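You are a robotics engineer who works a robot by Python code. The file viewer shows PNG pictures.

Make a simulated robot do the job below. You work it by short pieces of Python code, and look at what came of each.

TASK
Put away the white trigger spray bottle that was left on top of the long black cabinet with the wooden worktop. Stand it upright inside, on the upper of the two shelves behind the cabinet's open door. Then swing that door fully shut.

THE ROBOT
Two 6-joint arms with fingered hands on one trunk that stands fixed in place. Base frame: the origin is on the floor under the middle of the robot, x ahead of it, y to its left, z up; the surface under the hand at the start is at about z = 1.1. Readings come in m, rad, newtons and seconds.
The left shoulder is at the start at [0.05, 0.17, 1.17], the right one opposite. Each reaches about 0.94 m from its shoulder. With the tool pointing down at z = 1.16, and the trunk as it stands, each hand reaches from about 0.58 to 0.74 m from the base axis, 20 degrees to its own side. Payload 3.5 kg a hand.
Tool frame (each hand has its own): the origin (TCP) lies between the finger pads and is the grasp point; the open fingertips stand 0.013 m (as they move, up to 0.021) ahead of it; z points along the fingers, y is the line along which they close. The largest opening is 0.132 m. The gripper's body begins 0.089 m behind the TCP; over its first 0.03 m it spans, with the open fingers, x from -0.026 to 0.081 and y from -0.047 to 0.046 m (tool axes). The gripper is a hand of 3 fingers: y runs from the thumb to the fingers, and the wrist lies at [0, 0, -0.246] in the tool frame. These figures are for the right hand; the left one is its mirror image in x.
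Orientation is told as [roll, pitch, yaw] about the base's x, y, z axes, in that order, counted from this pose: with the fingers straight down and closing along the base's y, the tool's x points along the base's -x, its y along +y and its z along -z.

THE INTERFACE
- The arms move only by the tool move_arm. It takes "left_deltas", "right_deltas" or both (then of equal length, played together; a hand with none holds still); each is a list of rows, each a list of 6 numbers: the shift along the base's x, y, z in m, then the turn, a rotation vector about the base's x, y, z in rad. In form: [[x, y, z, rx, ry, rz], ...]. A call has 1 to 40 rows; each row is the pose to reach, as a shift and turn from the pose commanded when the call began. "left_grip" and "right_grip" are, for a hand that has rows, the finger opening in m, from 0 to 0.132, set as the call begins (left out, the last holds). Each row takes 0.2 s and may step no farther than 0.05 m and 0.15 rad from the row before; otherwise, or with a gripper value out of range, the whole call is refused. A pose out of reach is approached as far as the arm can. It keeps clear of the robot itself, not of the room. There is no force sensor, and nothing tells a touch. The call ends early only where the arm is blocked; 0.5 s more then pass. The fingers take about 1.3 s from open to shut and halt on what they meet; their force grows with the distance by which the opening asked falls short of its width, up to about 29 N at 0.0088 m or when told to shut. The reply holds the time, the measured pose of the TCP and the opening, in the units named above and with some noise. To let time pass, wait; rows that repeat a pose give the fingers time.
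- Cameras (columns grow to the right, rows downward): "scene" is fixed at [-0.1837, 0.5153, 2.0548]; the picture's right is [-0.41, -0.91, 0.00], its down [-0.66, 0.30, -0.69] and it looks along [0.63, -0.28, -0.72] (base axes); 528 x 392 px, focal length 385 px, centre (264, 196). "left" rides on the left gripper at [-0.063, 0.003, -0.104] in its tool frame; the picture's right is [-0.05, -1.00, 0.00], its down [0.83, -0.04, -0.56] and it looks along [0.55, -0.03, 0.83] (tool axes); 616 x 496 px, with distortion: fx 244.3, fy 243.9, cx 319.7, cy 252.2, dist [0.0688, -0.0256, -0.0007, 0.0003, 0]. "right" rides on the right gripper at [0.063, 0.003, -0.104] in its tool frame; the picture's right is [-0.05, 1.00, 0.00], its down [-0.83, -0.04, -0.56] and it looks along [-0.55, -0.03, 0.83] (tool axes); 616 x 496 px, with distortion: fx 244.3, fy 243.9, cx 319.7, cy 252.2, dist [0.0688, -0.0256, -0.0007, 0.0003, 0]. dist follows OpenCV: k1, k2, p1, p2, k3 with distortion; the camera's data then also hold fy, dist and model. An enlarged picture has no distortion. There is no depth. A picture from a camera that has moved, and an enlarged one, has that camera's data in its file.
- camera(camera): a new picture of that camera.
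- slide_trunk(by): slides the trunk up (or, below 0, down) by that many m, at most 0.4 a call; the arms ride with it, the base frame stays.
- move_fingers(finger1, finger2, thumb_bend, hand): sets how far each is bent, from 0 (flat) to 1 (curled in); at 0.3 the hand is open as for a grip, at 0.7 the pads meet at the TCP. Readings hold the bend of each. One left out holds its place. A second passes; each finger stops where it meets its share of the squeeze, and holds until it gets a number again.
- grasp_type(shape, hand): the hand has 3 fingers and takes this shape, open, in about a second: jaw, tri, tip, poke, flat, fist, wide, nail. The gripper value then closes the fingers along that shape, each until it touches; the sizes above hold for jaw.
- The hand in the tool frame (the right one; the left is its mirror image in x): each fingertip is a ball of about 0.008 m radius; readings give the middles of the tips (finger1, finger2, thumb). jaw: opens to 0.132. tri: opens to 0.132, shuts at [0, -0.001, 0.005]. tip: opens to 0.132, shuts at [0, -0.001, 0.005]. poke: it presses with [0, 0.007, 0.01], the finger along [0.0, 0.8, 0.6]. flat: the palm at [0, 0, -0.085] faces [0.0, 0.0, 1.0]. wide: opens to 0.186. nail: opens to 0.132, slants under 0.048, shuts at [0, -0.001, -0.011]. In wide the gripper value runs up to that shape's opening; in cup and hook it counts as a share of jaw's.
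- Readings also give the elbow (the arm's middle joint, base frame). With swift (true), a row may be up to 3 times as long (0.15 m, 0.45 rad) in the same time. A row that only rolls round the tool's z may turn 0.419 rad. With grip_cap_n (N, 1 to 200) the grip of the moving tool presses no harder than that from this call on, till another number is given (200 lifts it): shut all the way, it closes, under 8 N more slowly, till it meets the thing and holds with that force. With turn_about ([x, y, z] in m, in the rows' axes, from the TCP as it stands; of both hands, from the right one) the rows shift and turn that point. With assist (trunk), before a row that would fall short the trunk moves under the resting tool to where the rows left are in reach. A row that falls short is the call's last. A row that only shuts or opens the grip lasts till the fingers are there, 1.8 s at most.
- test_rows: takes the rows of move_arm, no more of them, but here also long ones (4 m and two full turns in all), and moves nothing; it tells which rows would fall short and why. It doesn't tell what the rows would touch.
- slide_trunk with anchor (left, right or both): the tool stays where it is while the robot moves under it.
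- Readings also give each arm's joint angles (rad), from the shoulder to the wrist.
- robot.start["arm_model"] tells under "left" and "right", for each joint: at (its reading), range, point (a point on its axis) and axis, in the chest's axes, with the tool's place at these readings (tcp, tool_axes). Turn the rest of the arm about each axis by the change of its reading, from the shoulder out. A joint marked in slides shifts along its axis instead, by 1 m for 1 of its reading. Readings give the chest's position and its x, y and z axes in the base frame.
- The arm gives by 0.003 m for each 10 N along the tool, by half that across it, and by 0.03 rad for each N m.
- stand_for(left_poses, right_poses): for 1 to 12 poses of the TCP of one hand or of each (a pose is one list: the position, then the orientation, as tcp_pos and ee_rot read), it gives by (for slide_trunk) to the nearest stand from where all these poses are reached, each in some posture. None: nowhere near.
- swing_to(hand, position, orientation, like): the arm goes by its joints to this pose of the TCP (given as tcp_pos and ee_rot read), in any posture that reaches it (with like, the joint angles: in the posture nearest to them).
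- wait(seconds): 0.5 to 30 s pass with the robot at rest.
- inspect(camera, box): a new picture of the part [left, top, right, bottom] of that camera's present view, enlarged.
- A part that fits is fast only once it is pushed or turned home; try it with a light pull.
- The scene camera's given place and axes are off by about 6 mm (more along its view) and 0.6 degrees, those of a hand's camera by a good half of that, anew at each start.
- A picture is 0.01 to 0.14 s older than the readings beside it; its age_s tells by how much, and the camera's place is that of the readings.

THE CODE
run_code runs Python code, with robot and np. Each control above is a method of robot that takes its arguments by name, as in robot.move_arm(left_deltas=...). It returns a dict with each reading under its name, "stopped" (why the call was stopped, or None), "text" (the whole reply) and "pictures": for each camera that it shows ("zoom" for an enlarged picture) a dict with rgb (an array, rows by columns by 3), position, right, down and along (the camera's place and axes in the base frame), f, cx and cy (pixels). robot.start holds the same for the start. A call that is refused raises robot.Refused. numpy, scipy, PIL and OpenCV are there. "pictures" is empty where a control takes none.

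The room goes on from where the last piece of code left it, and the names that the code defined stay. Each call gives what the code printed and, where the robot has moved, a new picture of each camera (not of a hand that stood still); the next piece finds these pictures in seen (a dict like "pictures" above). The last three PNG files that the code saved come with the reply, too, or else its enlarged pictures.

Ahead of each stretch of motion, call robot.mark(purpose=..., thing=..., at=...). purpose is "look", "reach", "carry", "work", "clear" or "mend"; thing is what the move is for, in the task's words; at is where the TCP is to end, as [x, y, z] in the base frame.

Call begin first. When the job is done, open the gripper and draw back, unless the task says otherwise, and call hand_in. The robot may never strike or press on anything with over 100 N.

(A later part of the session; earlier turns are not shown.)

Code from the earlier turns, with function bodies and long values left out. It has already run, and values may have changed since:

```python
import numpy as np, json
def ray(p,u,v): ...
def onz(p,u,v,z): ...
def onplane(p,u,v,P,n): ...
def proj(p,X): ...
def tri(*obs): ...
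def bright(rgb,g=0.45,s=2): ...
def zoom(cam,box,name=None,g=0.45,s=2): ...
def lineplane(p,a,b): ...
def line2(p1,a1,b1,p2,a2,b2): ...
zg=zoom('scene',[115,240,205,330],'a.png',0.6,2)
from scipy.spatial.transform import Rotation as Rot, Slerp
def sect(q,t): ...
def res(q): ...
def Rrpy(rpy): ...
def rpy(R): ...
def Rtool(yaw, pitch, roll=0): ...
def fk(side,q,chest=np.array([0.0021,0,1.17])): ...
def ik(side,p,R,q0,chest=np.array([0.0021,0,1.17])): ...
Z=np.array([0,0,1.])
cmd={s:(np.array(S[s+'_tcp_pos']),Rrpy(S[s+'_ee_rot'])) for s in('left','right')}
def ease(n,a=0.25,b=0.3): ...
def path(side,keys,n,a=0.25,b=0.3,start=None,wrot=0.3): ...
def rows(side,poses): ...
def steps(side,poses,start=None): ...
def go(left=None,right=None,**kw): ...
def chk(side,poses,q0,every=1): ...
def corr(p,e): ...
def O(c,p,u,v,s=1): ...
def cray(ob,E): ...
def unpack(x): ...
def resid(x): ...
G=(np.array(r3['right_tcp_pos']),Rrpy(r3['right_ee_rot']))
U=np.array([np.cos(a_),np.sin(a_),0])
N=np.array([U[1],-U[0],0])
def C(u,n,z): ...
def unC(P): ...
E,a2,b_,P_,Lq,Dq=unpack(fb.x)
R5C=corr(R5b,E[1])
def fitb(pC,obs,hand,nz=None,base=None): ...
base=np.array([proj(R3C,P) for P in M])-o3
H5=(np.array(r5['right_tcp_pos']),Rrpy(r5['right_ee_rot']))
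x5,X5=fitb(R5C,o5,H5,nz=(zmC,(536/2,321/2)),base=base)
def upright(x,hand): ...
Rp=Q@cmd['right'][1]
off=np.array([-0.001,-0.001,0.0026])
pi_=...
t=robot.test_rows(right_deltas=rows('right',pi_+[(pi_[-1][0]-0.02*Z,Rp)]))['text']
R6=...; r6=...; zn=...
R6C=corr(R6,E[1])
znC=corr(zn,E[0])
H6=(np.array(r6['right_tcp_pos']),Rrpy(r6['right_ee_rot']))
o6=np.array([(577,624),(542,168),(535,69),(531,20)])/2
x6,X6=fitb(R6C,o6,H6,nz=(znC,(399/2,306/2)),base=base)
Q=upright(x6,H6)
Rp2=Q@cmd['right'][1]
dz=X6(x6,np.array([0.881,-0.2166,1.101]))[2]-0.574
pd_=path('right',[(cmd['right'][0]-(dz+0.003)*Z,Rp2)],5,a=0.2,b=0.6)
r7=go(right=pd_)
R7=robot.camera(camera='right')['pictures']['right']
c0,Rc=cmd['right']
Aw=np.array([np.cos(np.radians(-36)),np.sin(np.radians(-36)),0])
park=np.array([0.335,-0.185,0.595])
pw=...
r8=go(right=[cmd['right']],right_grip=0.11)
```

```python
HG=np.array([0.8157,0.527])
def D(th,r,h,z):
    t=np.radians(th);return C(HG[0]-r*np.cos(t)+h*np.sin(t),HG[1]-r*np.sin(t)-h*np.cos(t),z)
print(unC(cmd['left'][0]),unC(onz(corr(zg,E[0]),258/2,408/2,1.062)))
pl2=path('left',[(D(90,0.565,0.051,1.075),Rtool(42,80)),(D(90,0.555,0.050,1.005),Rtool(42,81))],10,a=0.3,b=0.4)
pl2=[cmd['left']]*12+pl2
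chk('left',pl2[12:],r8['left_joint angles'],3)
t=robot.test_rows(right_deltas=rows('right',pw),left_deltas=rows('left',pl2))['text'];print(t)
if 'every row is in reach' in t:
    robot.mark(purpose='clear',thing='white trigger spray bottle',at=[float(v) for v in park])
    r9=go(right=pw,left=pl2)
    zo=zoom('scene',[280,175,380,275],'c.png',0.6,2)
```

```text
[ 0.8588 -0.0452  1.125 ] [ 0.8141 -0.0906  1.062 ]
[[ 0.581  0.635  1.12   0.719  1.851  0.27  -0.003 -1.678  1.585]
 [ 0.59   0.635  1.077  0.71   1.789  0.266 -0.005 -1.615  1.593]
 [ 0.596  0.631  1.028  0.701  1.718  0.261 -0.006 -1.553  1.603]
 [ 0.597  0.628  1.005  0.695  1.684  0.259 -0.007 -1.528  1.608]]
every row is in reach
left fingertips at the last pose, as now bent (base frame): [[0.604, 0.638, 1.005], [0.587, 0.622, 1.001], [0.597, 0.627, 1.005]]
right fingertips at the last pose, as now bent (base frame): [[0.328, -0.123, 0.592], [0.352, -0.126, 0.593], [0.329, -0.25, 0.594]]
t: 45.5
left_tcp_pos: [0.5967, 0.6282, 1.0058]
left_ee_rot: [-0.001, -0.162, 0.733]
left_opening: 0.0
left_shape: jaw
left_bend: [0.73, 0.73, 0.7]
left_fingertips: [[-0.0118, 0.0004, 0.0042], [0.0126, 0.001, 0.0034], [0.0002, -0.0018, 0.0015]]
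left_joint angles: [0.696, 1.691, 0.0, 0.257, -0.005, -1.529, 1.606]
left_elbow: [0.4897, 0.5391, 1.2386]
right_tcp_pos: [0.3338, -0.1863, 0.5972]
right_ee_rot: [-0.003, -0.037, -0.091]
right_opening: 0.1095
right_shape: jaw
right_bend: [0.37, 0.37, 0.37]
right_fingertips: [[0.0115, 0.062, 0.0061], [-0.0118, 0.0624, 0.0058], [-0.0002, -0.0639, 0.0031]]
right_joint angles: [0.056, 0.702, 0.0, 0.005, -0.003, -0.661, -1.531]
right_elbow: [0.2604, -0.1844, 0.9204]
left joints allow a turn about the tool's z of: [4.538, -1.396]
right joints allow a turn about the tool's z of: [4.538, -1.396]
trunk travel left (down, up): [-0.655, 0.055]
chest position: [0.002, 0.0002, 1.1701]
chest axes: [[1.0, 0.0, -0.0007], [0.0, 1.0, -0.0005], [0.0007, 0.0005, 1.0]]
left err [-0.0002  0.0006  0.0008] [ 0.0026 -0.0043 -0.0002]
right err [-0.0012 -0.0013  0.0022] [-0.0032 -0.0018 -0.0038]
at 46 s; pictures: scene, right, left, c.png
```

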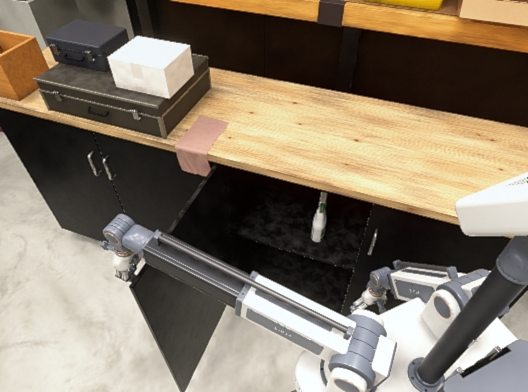

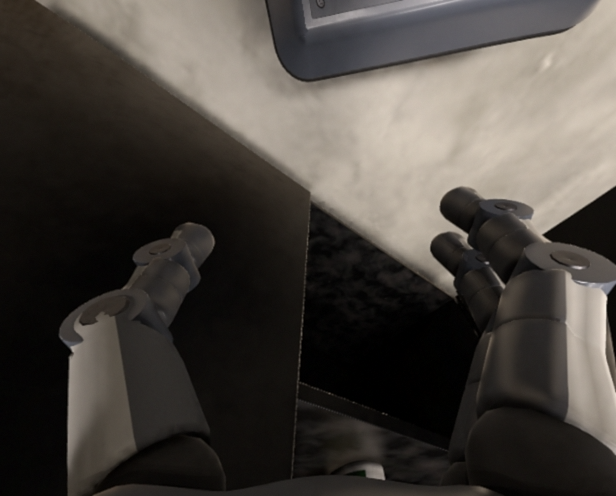

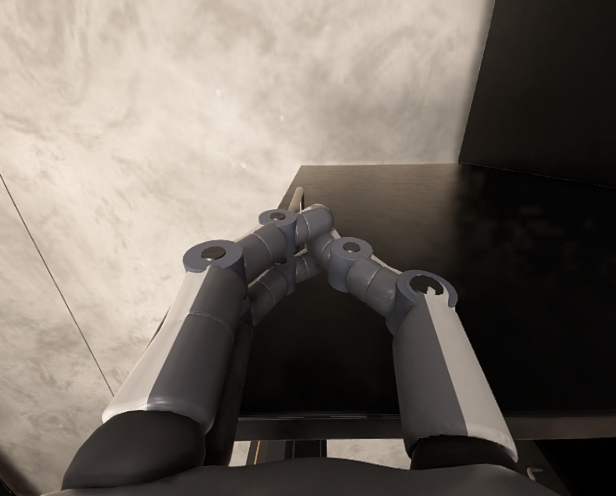

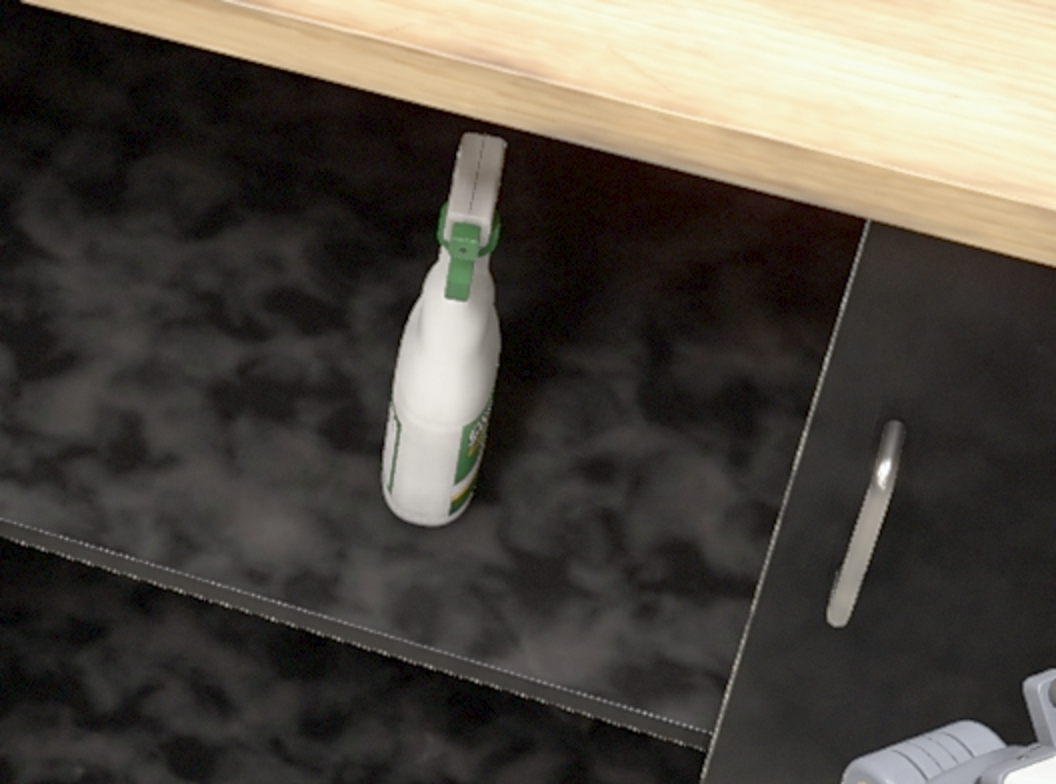

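```python
R9=seen['right'];R9C=corr(R9,E[1])
o,d=ray(R9C,297,420);o2,d2=ray(R9C,309,200)
print('neighbour edge at n=.527',unC(onplane(R9C,297,420,0.527*N,N)),unC(onplane(R9C,310,190,0.527*N,N)))
sph=[((sx*0.012,0.001,0.004),.009,'tip') for sx in(1,-1)]+[((0,-0.002,0.002),.009,'thumbtip')]
sph+=[((sx*0.012,0.02,-0.016),.011,'k1') for sx in(1,-1)]+[((0,-0.02,-0.016),.012,'tk1')]
sph+=[((sx*0.012,0.037,-0.046),.014,'k2') for sx in(1,-1)]+[((0,-0.037,-0.046),.014,'tk2')]
sph+=[((sx*0.012,0.034,-0.07),.014,'prox') for sx in(1,-1)]+[((0,-0.034,-0.07),.014,'tprox')]
sph+=[((x,y,z),.01,'body') for x in(-0.02,0.02) for y in(-.04,.04) for z in(-.095,-.13)]+[((-0.07,0,-0.104),.025,'cam'),((0.03,0,-0.12),.02,'brk')]
sph+=[((0,0,-0.17),.045,'neck'),((0,0,-0.246),.065,'wrist')]
def doorang(p,R):
    best=[]
    for c,rad,nm in sph:
        q=unC(p+R@np.array(c));dz=max(0,q[2]-1.062)
        if dz>=rad: continue
        re=np.sqrt(rad**2-dz**2);v=q[:2]-HG;rr=np.linalg.norm(v)
        if rr>0.617+re: continue
        best.append((np.degrees(np.arctan2(-v[1],-v[0])-np.arcsin(re/rr)),nm,rr,q[2]))
    best.sort();nb=[b for b in best if b[1] in('body','cam','brk','neck','wrist')]
    return best[0],(nb[0] if nb else None)
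def wtop(p,R):
    out=[]
    for c,rad,nm in sph:
        q=unC(p+R@np.array(c));out.append((np.hypot(max(0,0.496-q[1]),max(0,1.063-q[2],q[2]-1.101))-rad,nm))
    return min(out)
def RL(yaw,tilt,ax):  # tool down with this yaw, then tilted toward heading ax
    h=np.array([np.cos(np.radians(ax)),np.sin(np.radians(ax)),0])
    return Rot.from_rotvec(np.cross(-Z,h)*np.radians(tilt)).as_matrix()@Rtool(yaw,90)
keys=[(D(84,0.545,0.028,1.003),Rtool(40,84)),(D(72,0.51,0.026,1.0),RL(36,5,-70)),(D(57,0.45,0.024,0.995),RL(30,17,-75)),(D(42,0.405,0.020,0.98),RL(25,33,-72)),
(D(26,0.39,0.016,0.96),RL(20,48,-64)),(D(11,0.405,0.014,0.94),RL(16,60,-53)),(D(0,0.42,0.016,0.93),RL(15,66,-45))]
pdoor=path('left',keys,38,a=0.2,b=0.4);print(steps('left',pdoor))
q=r9['left_joint angles']
for p,R in pdoor:
    q=ik('left',p,R,q);b,nb=doorang(p,R);w=wtop(p,R)
    print(p.round(3),q[[0,1,3,4,5,6]].round(2),'door %.1f %s r%.2f'%b[:3],('next %.1f %s'%nb[:2]) if nb else '','top %.3f %s'%w,'wz %.2f'%(p-0.246*R[:,2])[2])
print(robot.test_rows(left_deltas=rows('left',pdoor))['text'])
```

```text
neighbour edge at n=.527 [0.2019 0.527  0.604 ] [0.1955 0.527  0.073 ]
(np.float64(0.026248985459189383), 0.07248667820810326)
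[0.593 0.624 1.005] [ 0.69  1.69  0.25 -0.01 -1.53  1.61] door 91.3 k2 r0.59  top 0.473 tk2 wz 1.25
[0.587 0.617 1.005] [ 0.69  1.69  0.25 -0.01 -1.54  1.61] door 90.4 k2 r0.59  top 0.473 tk2 wz 1.25
[0.578 0.608 1.004] [ 0.69  1.69  0.24 -0.01 -1.55  1.6 ] door 89.3 k2 r0.59  top 0.473 body wz 1.25
[0.568 0.596 1.004] [ 0.69  1.69  0.22 -0.01 -1.56  1.6 ] door 87.8 k2 r0.59  top 0.471 body wz 1.25
[0.556 0.58  1.003] [ 0.68  1.69  0.21 -0.01 -1.58  1.6 ] door 86.0 k2 r0.59  top 0.468 body wz 1.25
[0.545 0.56  1.003] [ 0.67  1.7   0.19 -0.   -1.6   1.6 ] door 83.7 tk2 r0.51  top 0.462 body wz 1.25
[0.533 0.536 1.002] [ 0.65  1.7   0.17  0.01 -1.63  1.6 ] door 80.8 tk2 r0.50  top 0.454 body wz 1.25
[0.523 0.512 1.002] [ 0.64  1.7   0.16  0.03 -1.66  1.6 ] door 78.0 tk2 r0.50  top 0.445 tk2 wz 1.25
[0.515 0.487 1.001] [ 0.62  1.71  0.14  0.05 -1.69  1.61] door 75.2 tk2 r0.49  top 0.434 tk2 wz 1.25
[0.51  0.462 1.   ] [ 0.6   1.71  0.13  0.08 -1.72  1.61] door 72.5 tk2 r0.48  top 0.420 tk2 wz 1.25
[0.51  0.435 0.999] [ 0.57  1.71  0.12  0.11 -1.74  1.63] door 69.8 tk2 r0.47  top 0.402 tk2 wz 1.24
[0.511 0.409 0.999] [ 0.55  1.7   0.11  0.14 -1.75  1.64] door 66.9 tk2 r0.46  top 0.385 tk2 wz 1.24
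[0.512 0.383 0.998] [ 0.52  1.7   0.1   0.18 -1.75  1.65] door 64.0 tk2 r0.45  top 0.367 tk2 wz 1.24
[0.514 0.357 0.997] [ 0.49  1.7   0.09  0.23 -1.75  1.67] door 61.1 tk2 r0.44  top 0.350 tk2 wz 1.24
[0.516 0.331 0.996] [ 0.47  1.69  0.08  0.27 -1.74  1.68] door 58.0 tk2 r0.44  top 0.332 tk2 wz 1.23
[0.518 0.304 0.994] [ 0.44  1.68  0.08  0.32 -1.74  1.69] door 55.0 tk2 r0.43 next 65.9 body top 0.314 tk2 wz 1.23
[0.523 0.279 0.992] [ 0.41  1.67  0.07  0.38 -1.72  1.7 ] door 52.0 tk2 r0.42 next 59.9 body top 0.296 tk2 wz 1.22
[0.53  0.254 0.988] [ 0.39  1.65  0.07  0.44 -1.69  1.7 ] door 49.0 tk2 r0.41 next 57.6 body top 0.277 tk2 wz 1.21
[0.537 0.229 0.985] [ 0.37  1.63  0.06  0.51 -1.66  1.7 ] door 46.0 tk2 r0.41 next 55.4 body top 0.257 tk2 wz 1.20
[0.544 0.204 0.981] [ 0.34  1.61  0.06  0.57 -1.62  1.7 ] door 42.8 tk1 r0.40 next 53.0 body top 0.239 tk2 wz 1.19
[0.551 0.179 0.977] [ 0.31  1.58  0.06  0.62 -1.57  1.69] door 39.3 tk1 r0.40 next 47.3 brk top 0.220 tk2 wz 1.18
[0.558 0.154 0.972] [ 0.28  1.55  0.05  0.69 -1.51  1.66] door 35.8 tk1 r0.39 next 41.1 body top 0.202 tk2 wz 1.16
[0.565 0.129 0.968] [ 0.25  1.52  0.05  0.75 -1.44  1.63] door 32.3 tk1 r0.39 next 37.4 body top 0.185 tk2 wz 1.15
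[0.572 0.104 0.963] [ 0.21  1.49  0.04  0.81 -1.36  1.59] door 28.7 tk1 r0.39 next 34.5 body top 0.168 tk2 wz 1.13
[0.579 0.079 0.958] [ 0.17  1.46  0.03  0.85 -1.27  1.56] door 25.1 tk1 r0.39 next 31.4 body top 0.151 tk2 wz 1.12
[0.585 0.056 0.954] [ 0.12  1.43  0.03  0.89 -1.17  1.52] door 21.8 tk1 r0.40 next 28.5 body top 0.136 tk2 wz 1.11
[0.59  0.035 0.949] [ 0.08  1.4   0.02  0.94 -1.08  1.47] door 18.6 tip r0.38 next 25.9 body top 0.123 tk2 wz 1.09
[0.596 0.016 0.946] [ 0.03  1.37  0.02  1.   -0.99  1.42] door 15.7 tip r0.39 next 23.6 body top 0.112 tk2 wz 1.08
[ 0.601 -0.002  0.942] [-0.01  1.34  0.02  1.05 -0.92  1.36] door 13.0 tip r0.39 next 21.4 body top 0.102 tk2 wz 1.07
[ 0.607 -0.018  0.939] [-0.04  1.32  0.02  1.1  -0.85  1.32] door 10.6 tip r0.39 next 19.5 body top 0.094 tk2 wz 1.06
[ 0.613 -0.033  0.937] [-0.08  1.3   0.02  1.14 -0.79  1.28] door 8.4 tip r0.40 next 17.6 body top 0.087 tk2 wz 1.05
[ 0.619 -0.045  0.935] [-0.11  1.29  0.03  1.17 -0.73  1.25] door 6.5 tip r0.40 next 15.9 body top 0.081 tk2 wz 1.05
[ 0.624 -0.056  0.934] [-0.14  1.28  0.03  1.2  -0.68  1.22] door 4.9 tip r0.40 next 14.4 body top 0.077 tk2 wz 1.04
[ 0.629 -0.065  0.933] [-0.16  1.27  0.03  1.22 -0.64  1.2 ] door 3.5 tip r0.40 next 13.1 body top 0.075 tk2 wz 1.04
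[ 0.633 -0.073  0.932] [-0.18  1.27  0.04  1.24 -0.6   1.18] door 2.3 tip r0.41 next 12.0 body top 0.073 cam wz 1.04
[ 0.636 -0.079  0.931] [-0.2   1.27  0.04  1.25 -0.57  1.17] door 1.3 tip r0.41 next 11.1 body top 0.069 cam wz 1.03
[ 0.639 -0.083  0.93 ] [-0.21  1.26  0.04  1.26 -0.55  1.15] door 0.7 tip r0.41 next 10.4 body top 0.065 cam wz 1.03
[ 0.641 -0.086  0.93 ] [-0.22  1.26  0.04  1.27 -0.54  1.15] door 0.2 tip r0.41 next 10.0 body top 0.064 cam wz 1.03
every row is in reach
left fingertips at the last pose, as now bent (base frame): [[0.651, -0.082, 0.935], [0.633, -0.093, 0.924], [0.64, -0.088, 0.933]]
at 48 s; pictures: scene
```

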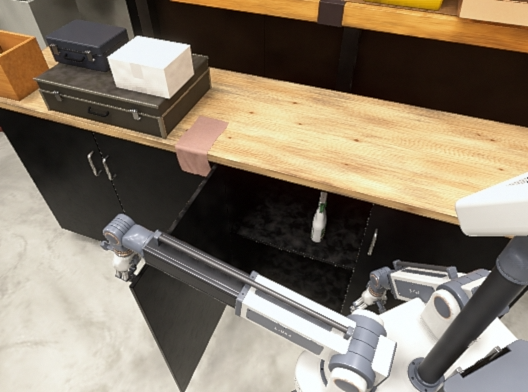

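```python
robot.mark(purpose='work',thing="cabinet's open door",at=[float(v) for v in pdoor[-1][0]])
r10=go(left=pdoor)
print(unC(np.array(r10['left_tcp_pos'])))
R10=robot.camera(camera='right')['pictures']['right'];bright(R10['rgb'],0.45,2).save('a.png')
L10=robot.camera(camera='left')['pictures']['left'];bright(L10['rgb'],0.45,2).save('b.png')
zp=zoom('scene',[190,150,400,320],'c.png',0.5,2)
```

```text
t: 56.5
left_tcp_pos: [0.6398, -0.0859, 0.9319]
left_ee_rot: [-1.094, -0.473, 0.557]
left_opening: 0.0
left_shape: jaw
left_bend: [0.73, 0.73, 0.71]
left_fingertips: [[-0.0118, 0.0002, 0.0037], [0.0114, 0.0002, 0.0043], [0.0006, -0.0003, 0.0021]]
left_joint angles: [-0.22, 1.271, 0.0, 0.04, 1.253, -0.541, 1.162]
left_elbow: [0.386, 0.0935, 1.0635]
right_tcp_pos: [0.3353, -0.1868, 0.5975]
right_ee_rot: [-0.003, -0.039, -0.091]
right_opening: 0.1095
right_shape: jaw
right_bend: [0.37, 0.37, 0.37]
right_fingertips: [[0.0115, 0.062, 0.0061], [-0.0118, 0.0624, 0.0058], [-0.0002, -0.0639, 0.0031]]
right_joint angles: [0.054, 0.702, 0.0, 0.005, -0.005, -0.661, -1.527]
right_elbow: [0.2606, -0.1788, 0.9237]
left joints allow a turn about the tool's z of: [4.189, -1.745]
trunk travel left (down, up): [-0.655, 0.055]
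chest position: [0.0006, -0.0008, 1.1694]
chest axes: [[1.0, 0.0, -0.0006], [0.0, 1.0, 0.0002], [0.0006, -0.0002, 1.0]]
left err [-0.0007  0.0003  0.0019] [0.0007 0.0021 0.0031]
right err [ 0.0003 -0.0018  0.0025] [-0.0034 -0.0038 -0.0038]
[0.3954 0.5103 0.9319]
at 58 s; pictures: scene, left, a.png, b.png, c.png
```

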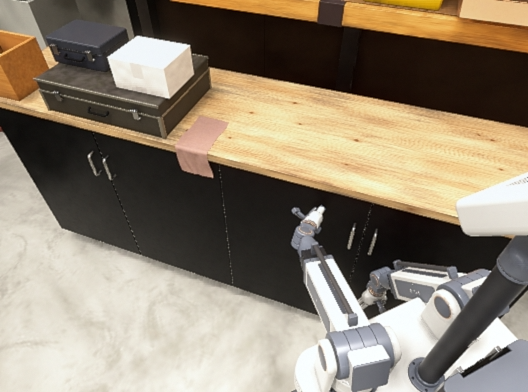

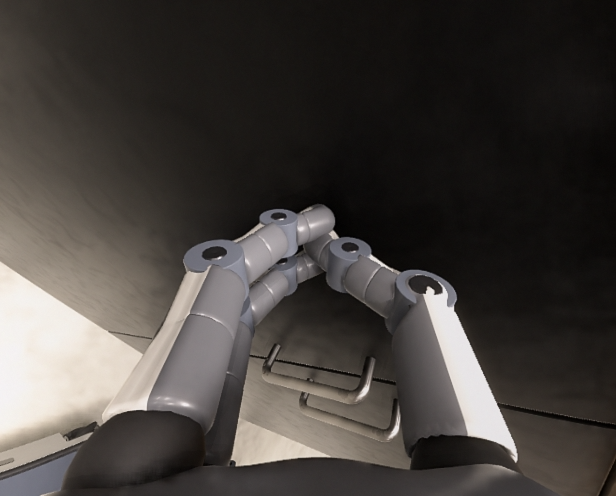

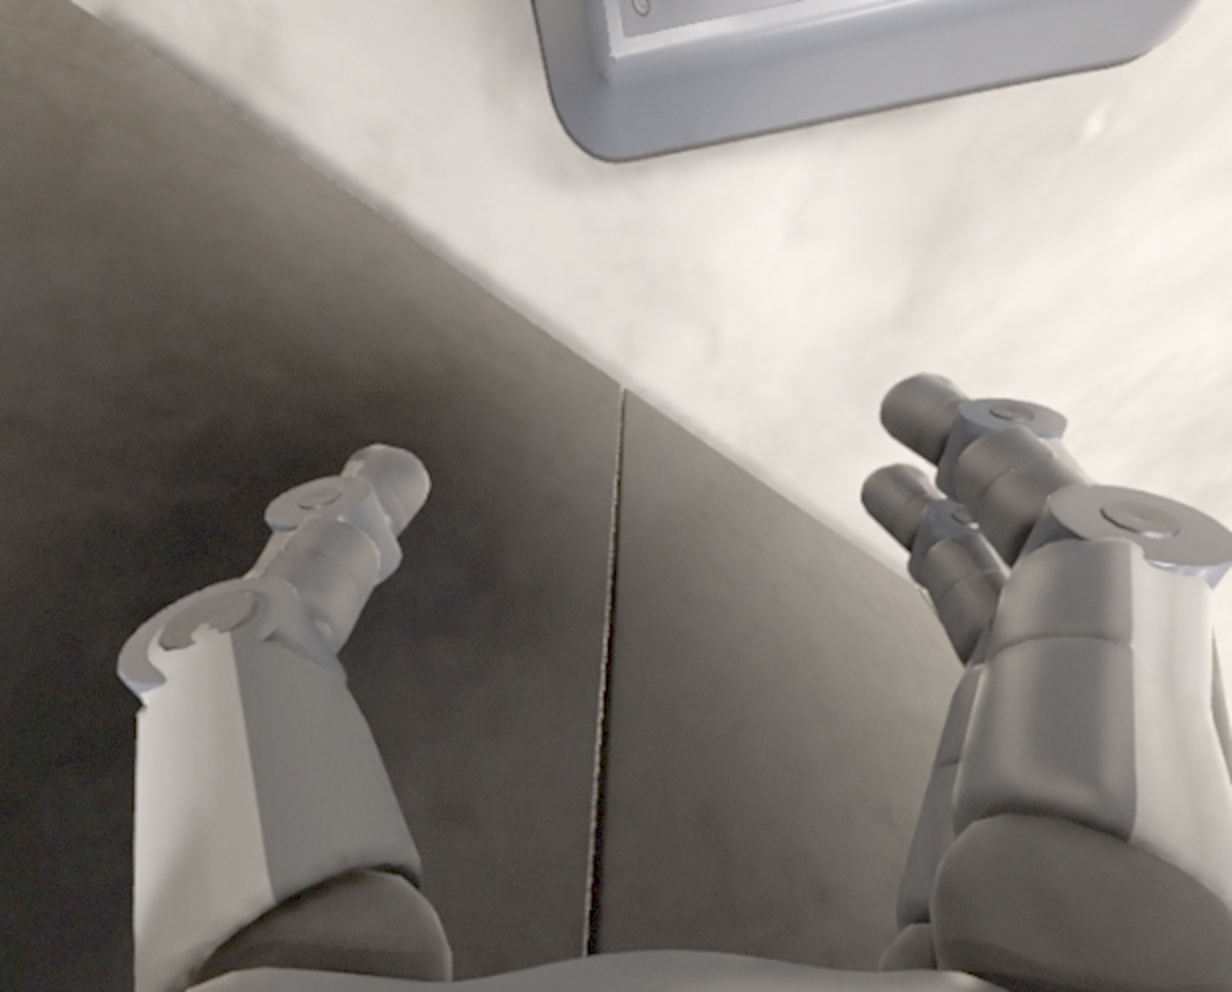

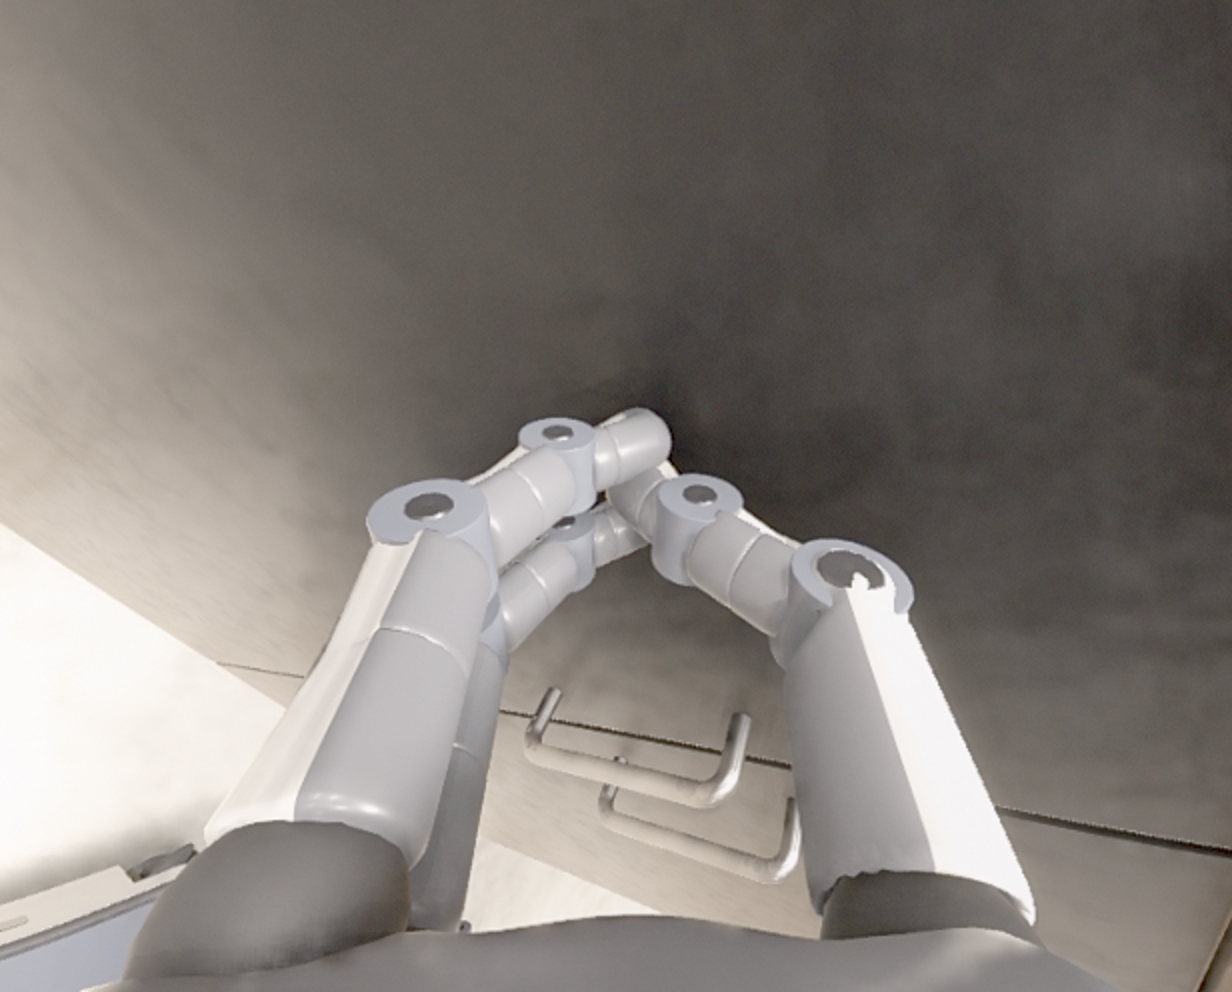

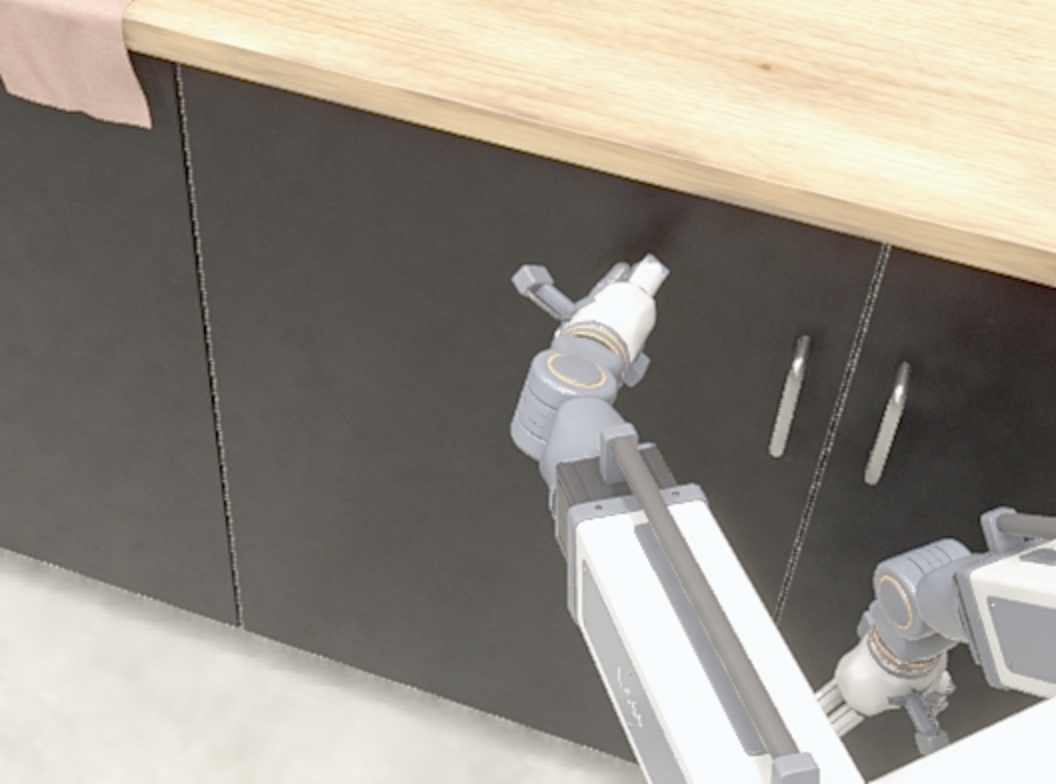

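```python
zq=zoom('right',[270,160,355,235],'a.png',0.6,2)
zr=zoom('left',[240,320,420,450],'b.png',0.6,2)
zs=zoom('scene',[335,205,395,265],'c.png',0.6,2)
print({a:b for a,b in zq.items() if a!='rgb'})
```

```text
{'position': array([ 0.2654, -0.1757,  0.6993]), 'right': array([ 0.1435,  0.9896, -0.0012]), 'down': array([ 0.8015, -0.1155,  0.5866]), 'along': array([ 0.5804, -0.0852, -0.8098]), 'f': 1645.4, 'cx': 356.3, 'cy': 615.8, 'age_s': 0.026}
at 62 s; pictures: a.png, b.png, c.png
```

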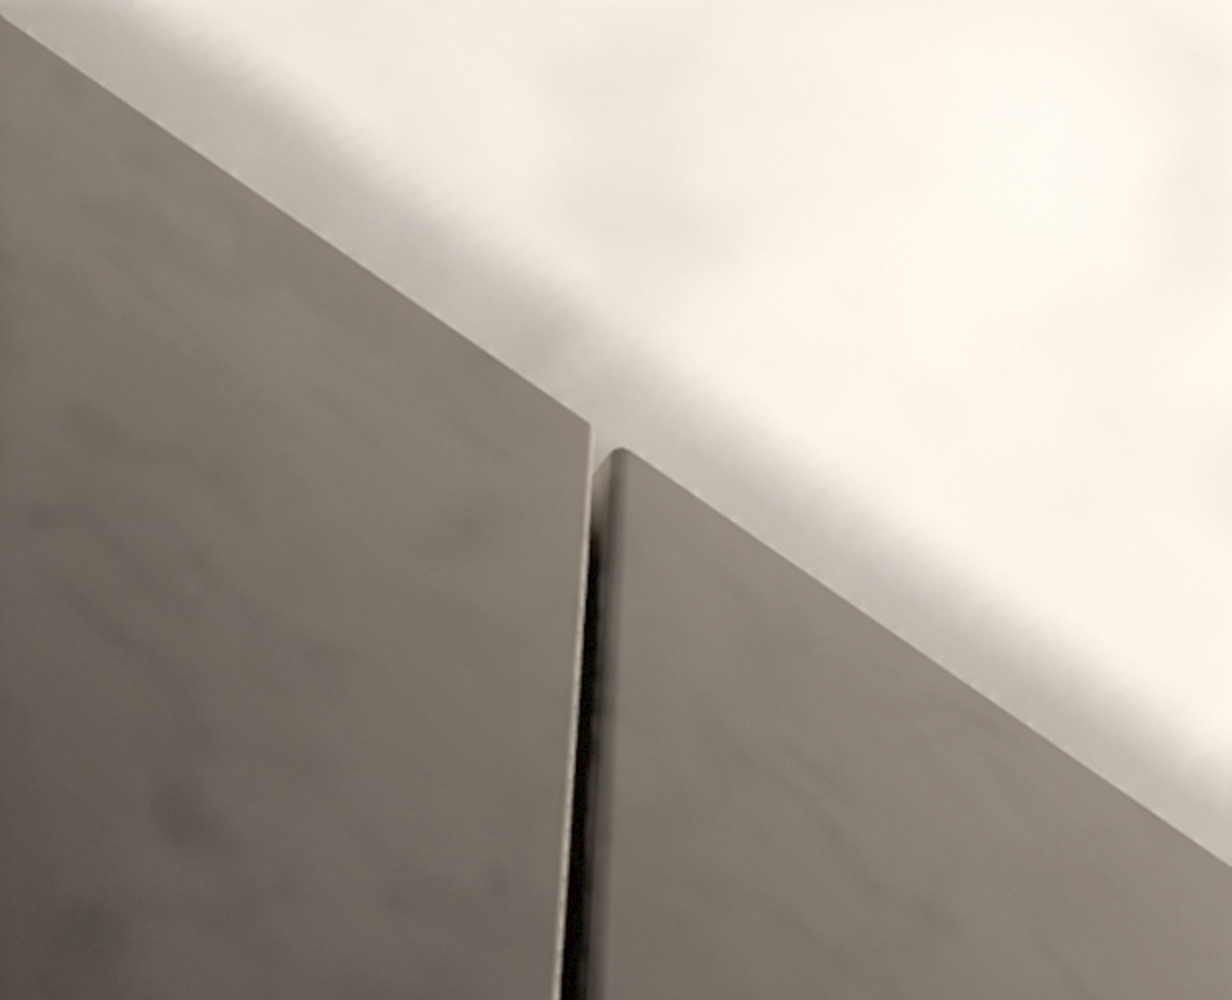

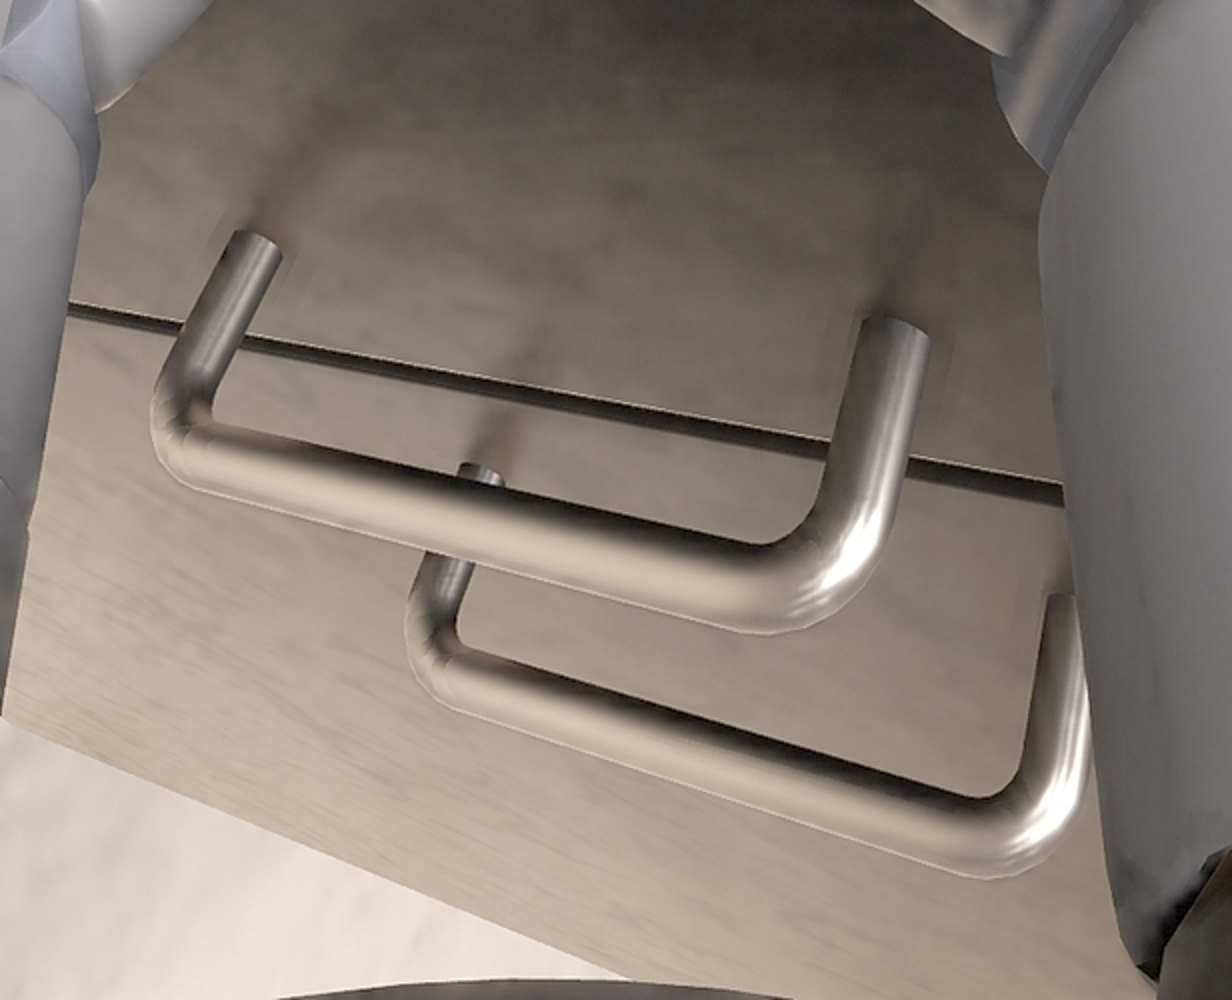

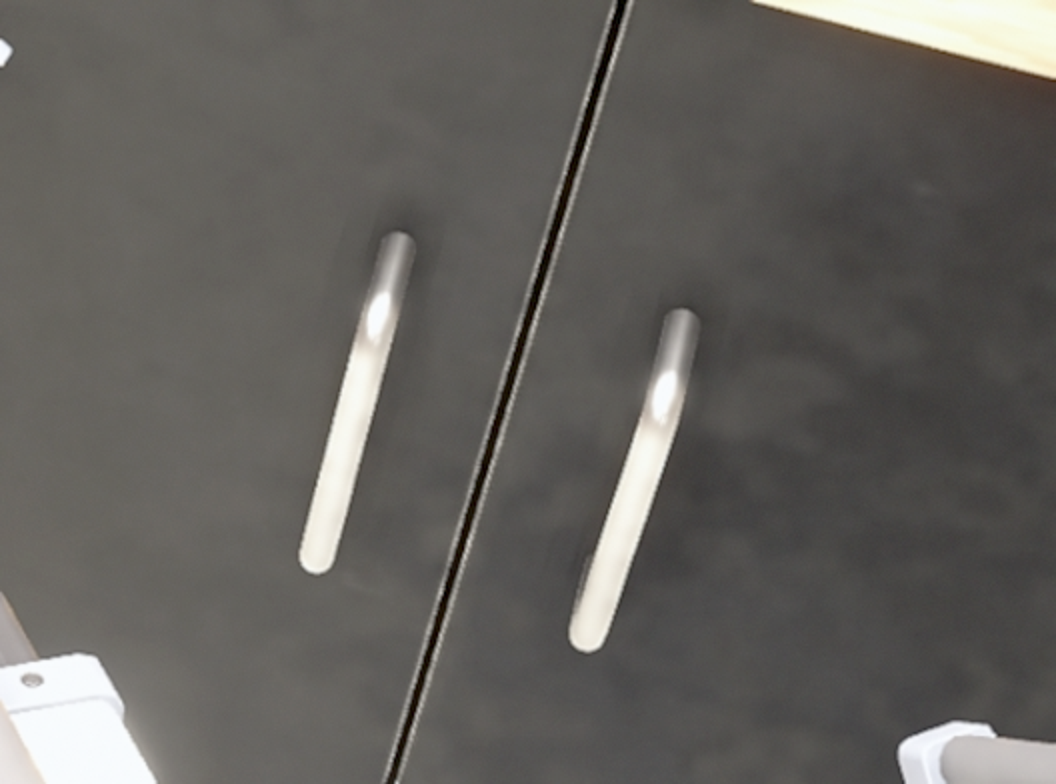

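```python
c0,Rc=cmd['left']
fr=np.array([0.11,0.29,0.48,0.66,0.81,0.92,0.98,1.0])
pb=[(c0+f_*(-0.14*N+0.03*Z)+f_**1.5*0.09*U,Rc) for f_ in fr]
chk('left',pb,r10['left_joint angles'])
t=robot.test_rows(left_deltas=rows('left',pb))['text'];print(t)
if 'every row is in reach' in t:
    robot.mark(purpose='clear',thing="cabinet's door",at=[float(v) for v in pb[-1][0]])
    r11=go(left=pb,left_grip=0.132)
    zq2=zoom('right',[270,160,355,235],'a.png',0.6,1.5)
    zt=zoom('scene',[0,0,528,392],'b.png',0.7,2)
```

```text
[[ 0.632 -0.073  0.933 -0.196  1.261  0.032  1.272 -0.56   1.131]
 [ 0.622 -0.047  0.939 -0.14   1.263  0.017  1.275 -0.612  1.106]
 [ 0.615 -0.017  0.944 -0.069  1.268  0.005  1.274 -0.678  1.082]
 [ 0.61   0.013  0.95   0.007  1.276 -0.002  1.267 -0.75   1.061]
 [ 0.608  0.041  0.954  0.075  1.286 -0.005  1.258 -0.815  1.046]
 [ 0.607  0.061  0.958  0.127  1.294 -0.004  1.251 -0.865  1.036]
 [ 0.606  0.073  0.959  0.155  1.299 -0.004  1.246 -0.892  1.031]
 [ 0.606  0.077  0.96   0.165  1.301 -0.003  1.245 -0.902  1.029]]
left hand would fall short: row 4, 5, 6, 7, 8 (row 4: joint 3 at its end (1 is at the shoulder); short by 0.029 m and 0.0 rad; the last pose is in reach with the trunk moved by 0.05 m; with assist the robot looks for a place from which the rows are in reach)
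left fingertips at the last pose, as now bent (base frame): [[0.617, 0.081, 0.966], [0.599, 0.07, 0.954], [0.606, 0.076, 0.962]]
at 64 s; pictures: scene
```

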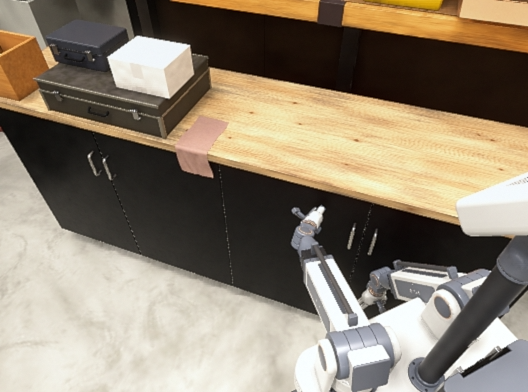

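```python
pb=[(c0+f_*(-0.14*N-0.02*Z)+f_**1.1*0.12*U,Rc) for f_ in fr]
chk('left',pb,r10['left_joint angles']);print(steps('left',pb))
t=robot.test_rows(left_deltas=rows('left',pb))['text'];print(t)
if 'every row is in reach' in t:
    robot.mark(purpose='clear',thing="cabinet's door",at=[float(v) for v in pb[-1][0]])
    r11=go(left=pb,left_grip=0.132)
    zq2=zoom('right',[270,160,355,235],'a.png',0.6,1.5)
    zt=zoom('scene',[0,0,528,392],'b.png',0.7,2)
```

```text
[[ 0.637 -0.068  0.928 -0.182  1.252  0.037  1.287 -0.571  1.108]
 [ 0.634 -0.036  0.924 -0.109  1.239  0.031  1.309 -0.633  1.053]
 [ 0.631 -0.001  0.92  -0.027  1.227  0.028  1.32  -0.705  1.004]
 [ 0.63   0.033  0.917  0.053  1.219  0.028  1.323 -0.776  0.964]
 [ 0.629  0.061  0.914  0.12   1.214  0.03   1.319 -0.836  0.935]
 [ 0.628  0.082  0.912  0.17   1.211  0.033  1.314 -0.88   0.917]
 [ 0.628  0.094  0.91   0.196  1.21   0.035  1.311 -0.904  0.907]
 [ 0.628  0.098  0.91   0.205  1.21   0.036  1.309 -0.912  0.904]]
(np.float64(0.03522397193417141), 0.0)
every row is in reach
left fingertips at the last pose, as now bent (base frame): [[0.638, 0.102, 0.916], [0.62, 0.091, 0.904], [0.628, 0.097, 0.912]]
t: 67.8
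left_tcp_pos: [0.6257, 0.0995, 0.9134]
left_ee_rot: [-1.096, -0.473, 0.557]
left_opening: 0.1306
left_shape: jaw
left_bend: [0.3, 0.3, 0.3]
left_fingertips: [[-0.0121, 0.0736, 0.0051], [0.0119, 0.0735, 0.0052], [0.0007, -0.0748, 0.0039]]
left_joint angles: [0.208, 1.22, 0.0, 0.033, 1.304, -0.916, 0.915]
left_elbow: [0.3759, 0.2398, 1.0504]
right_tcp_pos: [0.3353, -0.1866, 0.5976]
right_ee_rot: [-0.003, -0.039, -0.091]
right_opening: 0.1095
right_shape: jaw
right_bend: [0.37, 0.37, 0.37]
right_fingertips: [[0.0115, 0.062, 0.0061], [-0.0118, 0.0624, 0.0058], [-0.0002, -0.0639, 0.0031]]
right_joint angles: [0.054, 0.702, 0.0, 0.005, -0.005, -0.661, -1.527]
right_elbow: [0.2606, -0.1788, 0.9237]
left joints allow a turn about the tool's z of: [3.84, -2.094]
trunk travel left (down, up): [-0.655, 0.055]
chest position: [0.0006, -0.0005, 1.1694]
chest axes: [[1.0, 0.0, -0.0006], [0.0, 1.0, -0.0001], [0.0006, 0.0001, 1.0]]
left err [-0.002   0.0018  0.0034] [-0.0008  0.0011  0.0022]
right err [ 0.0003 -0.0016  0.0026] [-0.0034 -0.0038 -0.0038]
at 68 s; pictures: scene, left, a.png, b.png
```

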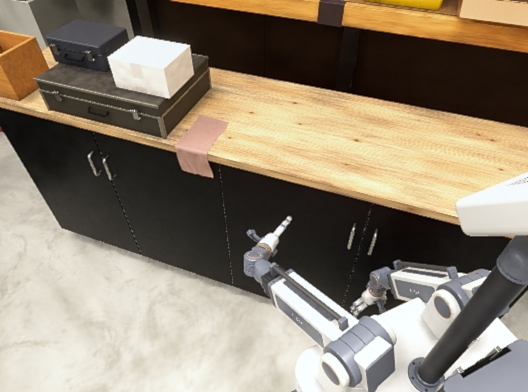

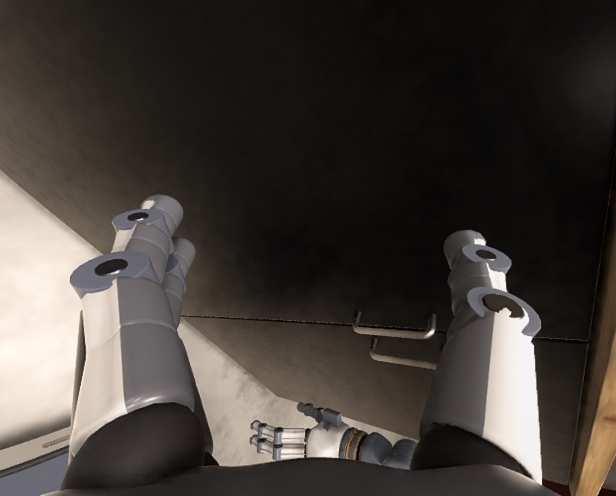

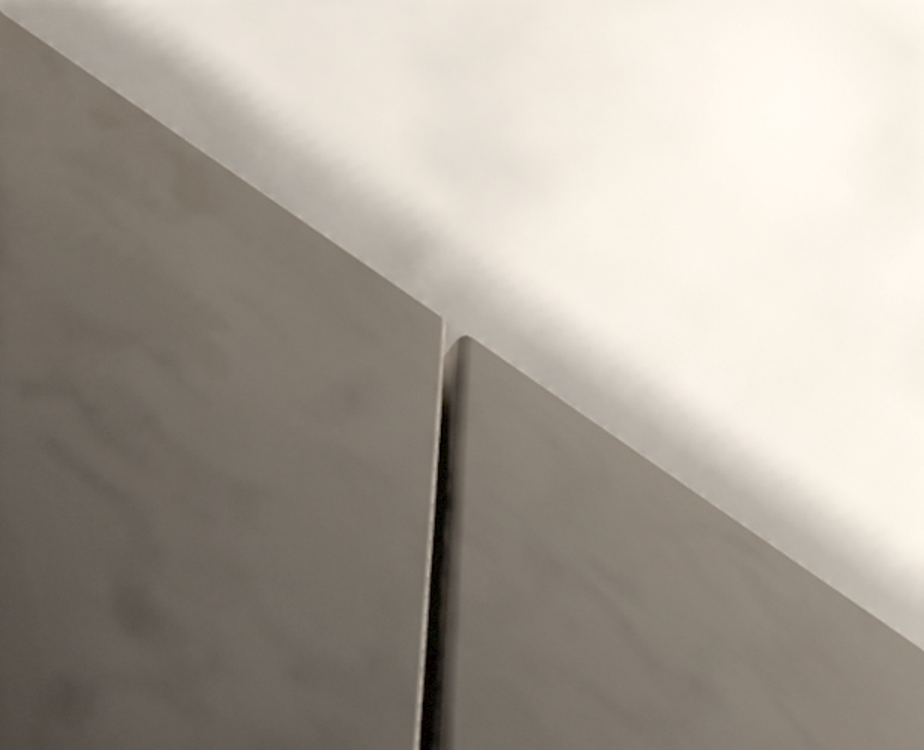

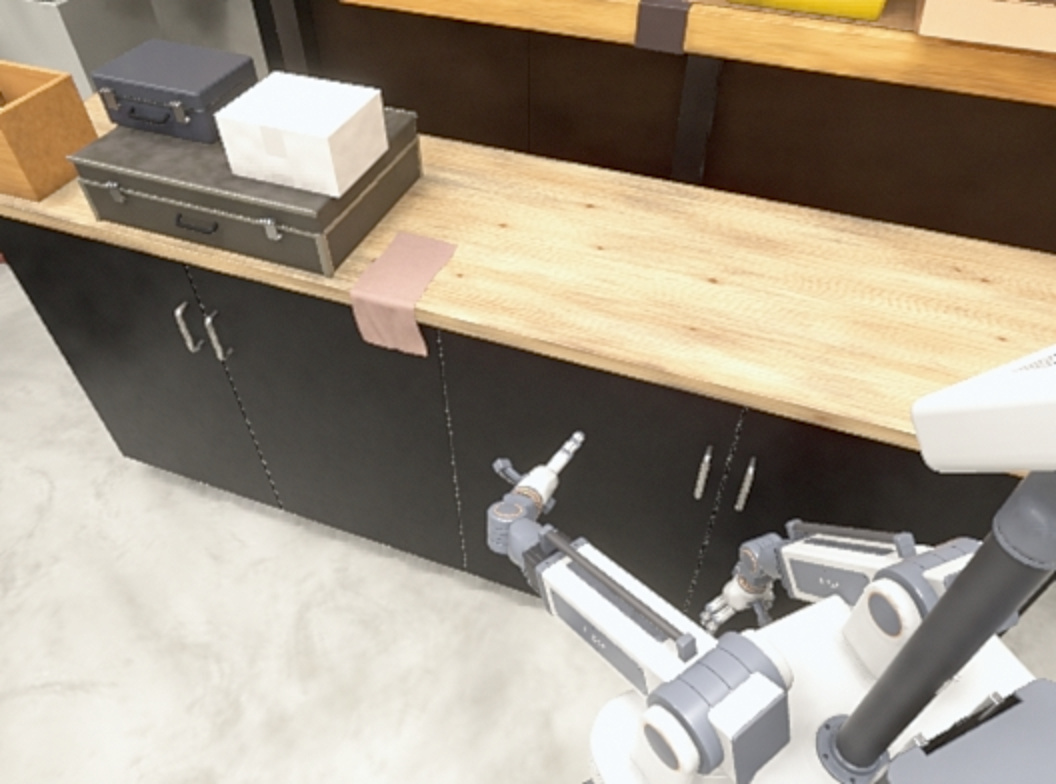

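Request:
hand_in()

```text
Handed in.
```

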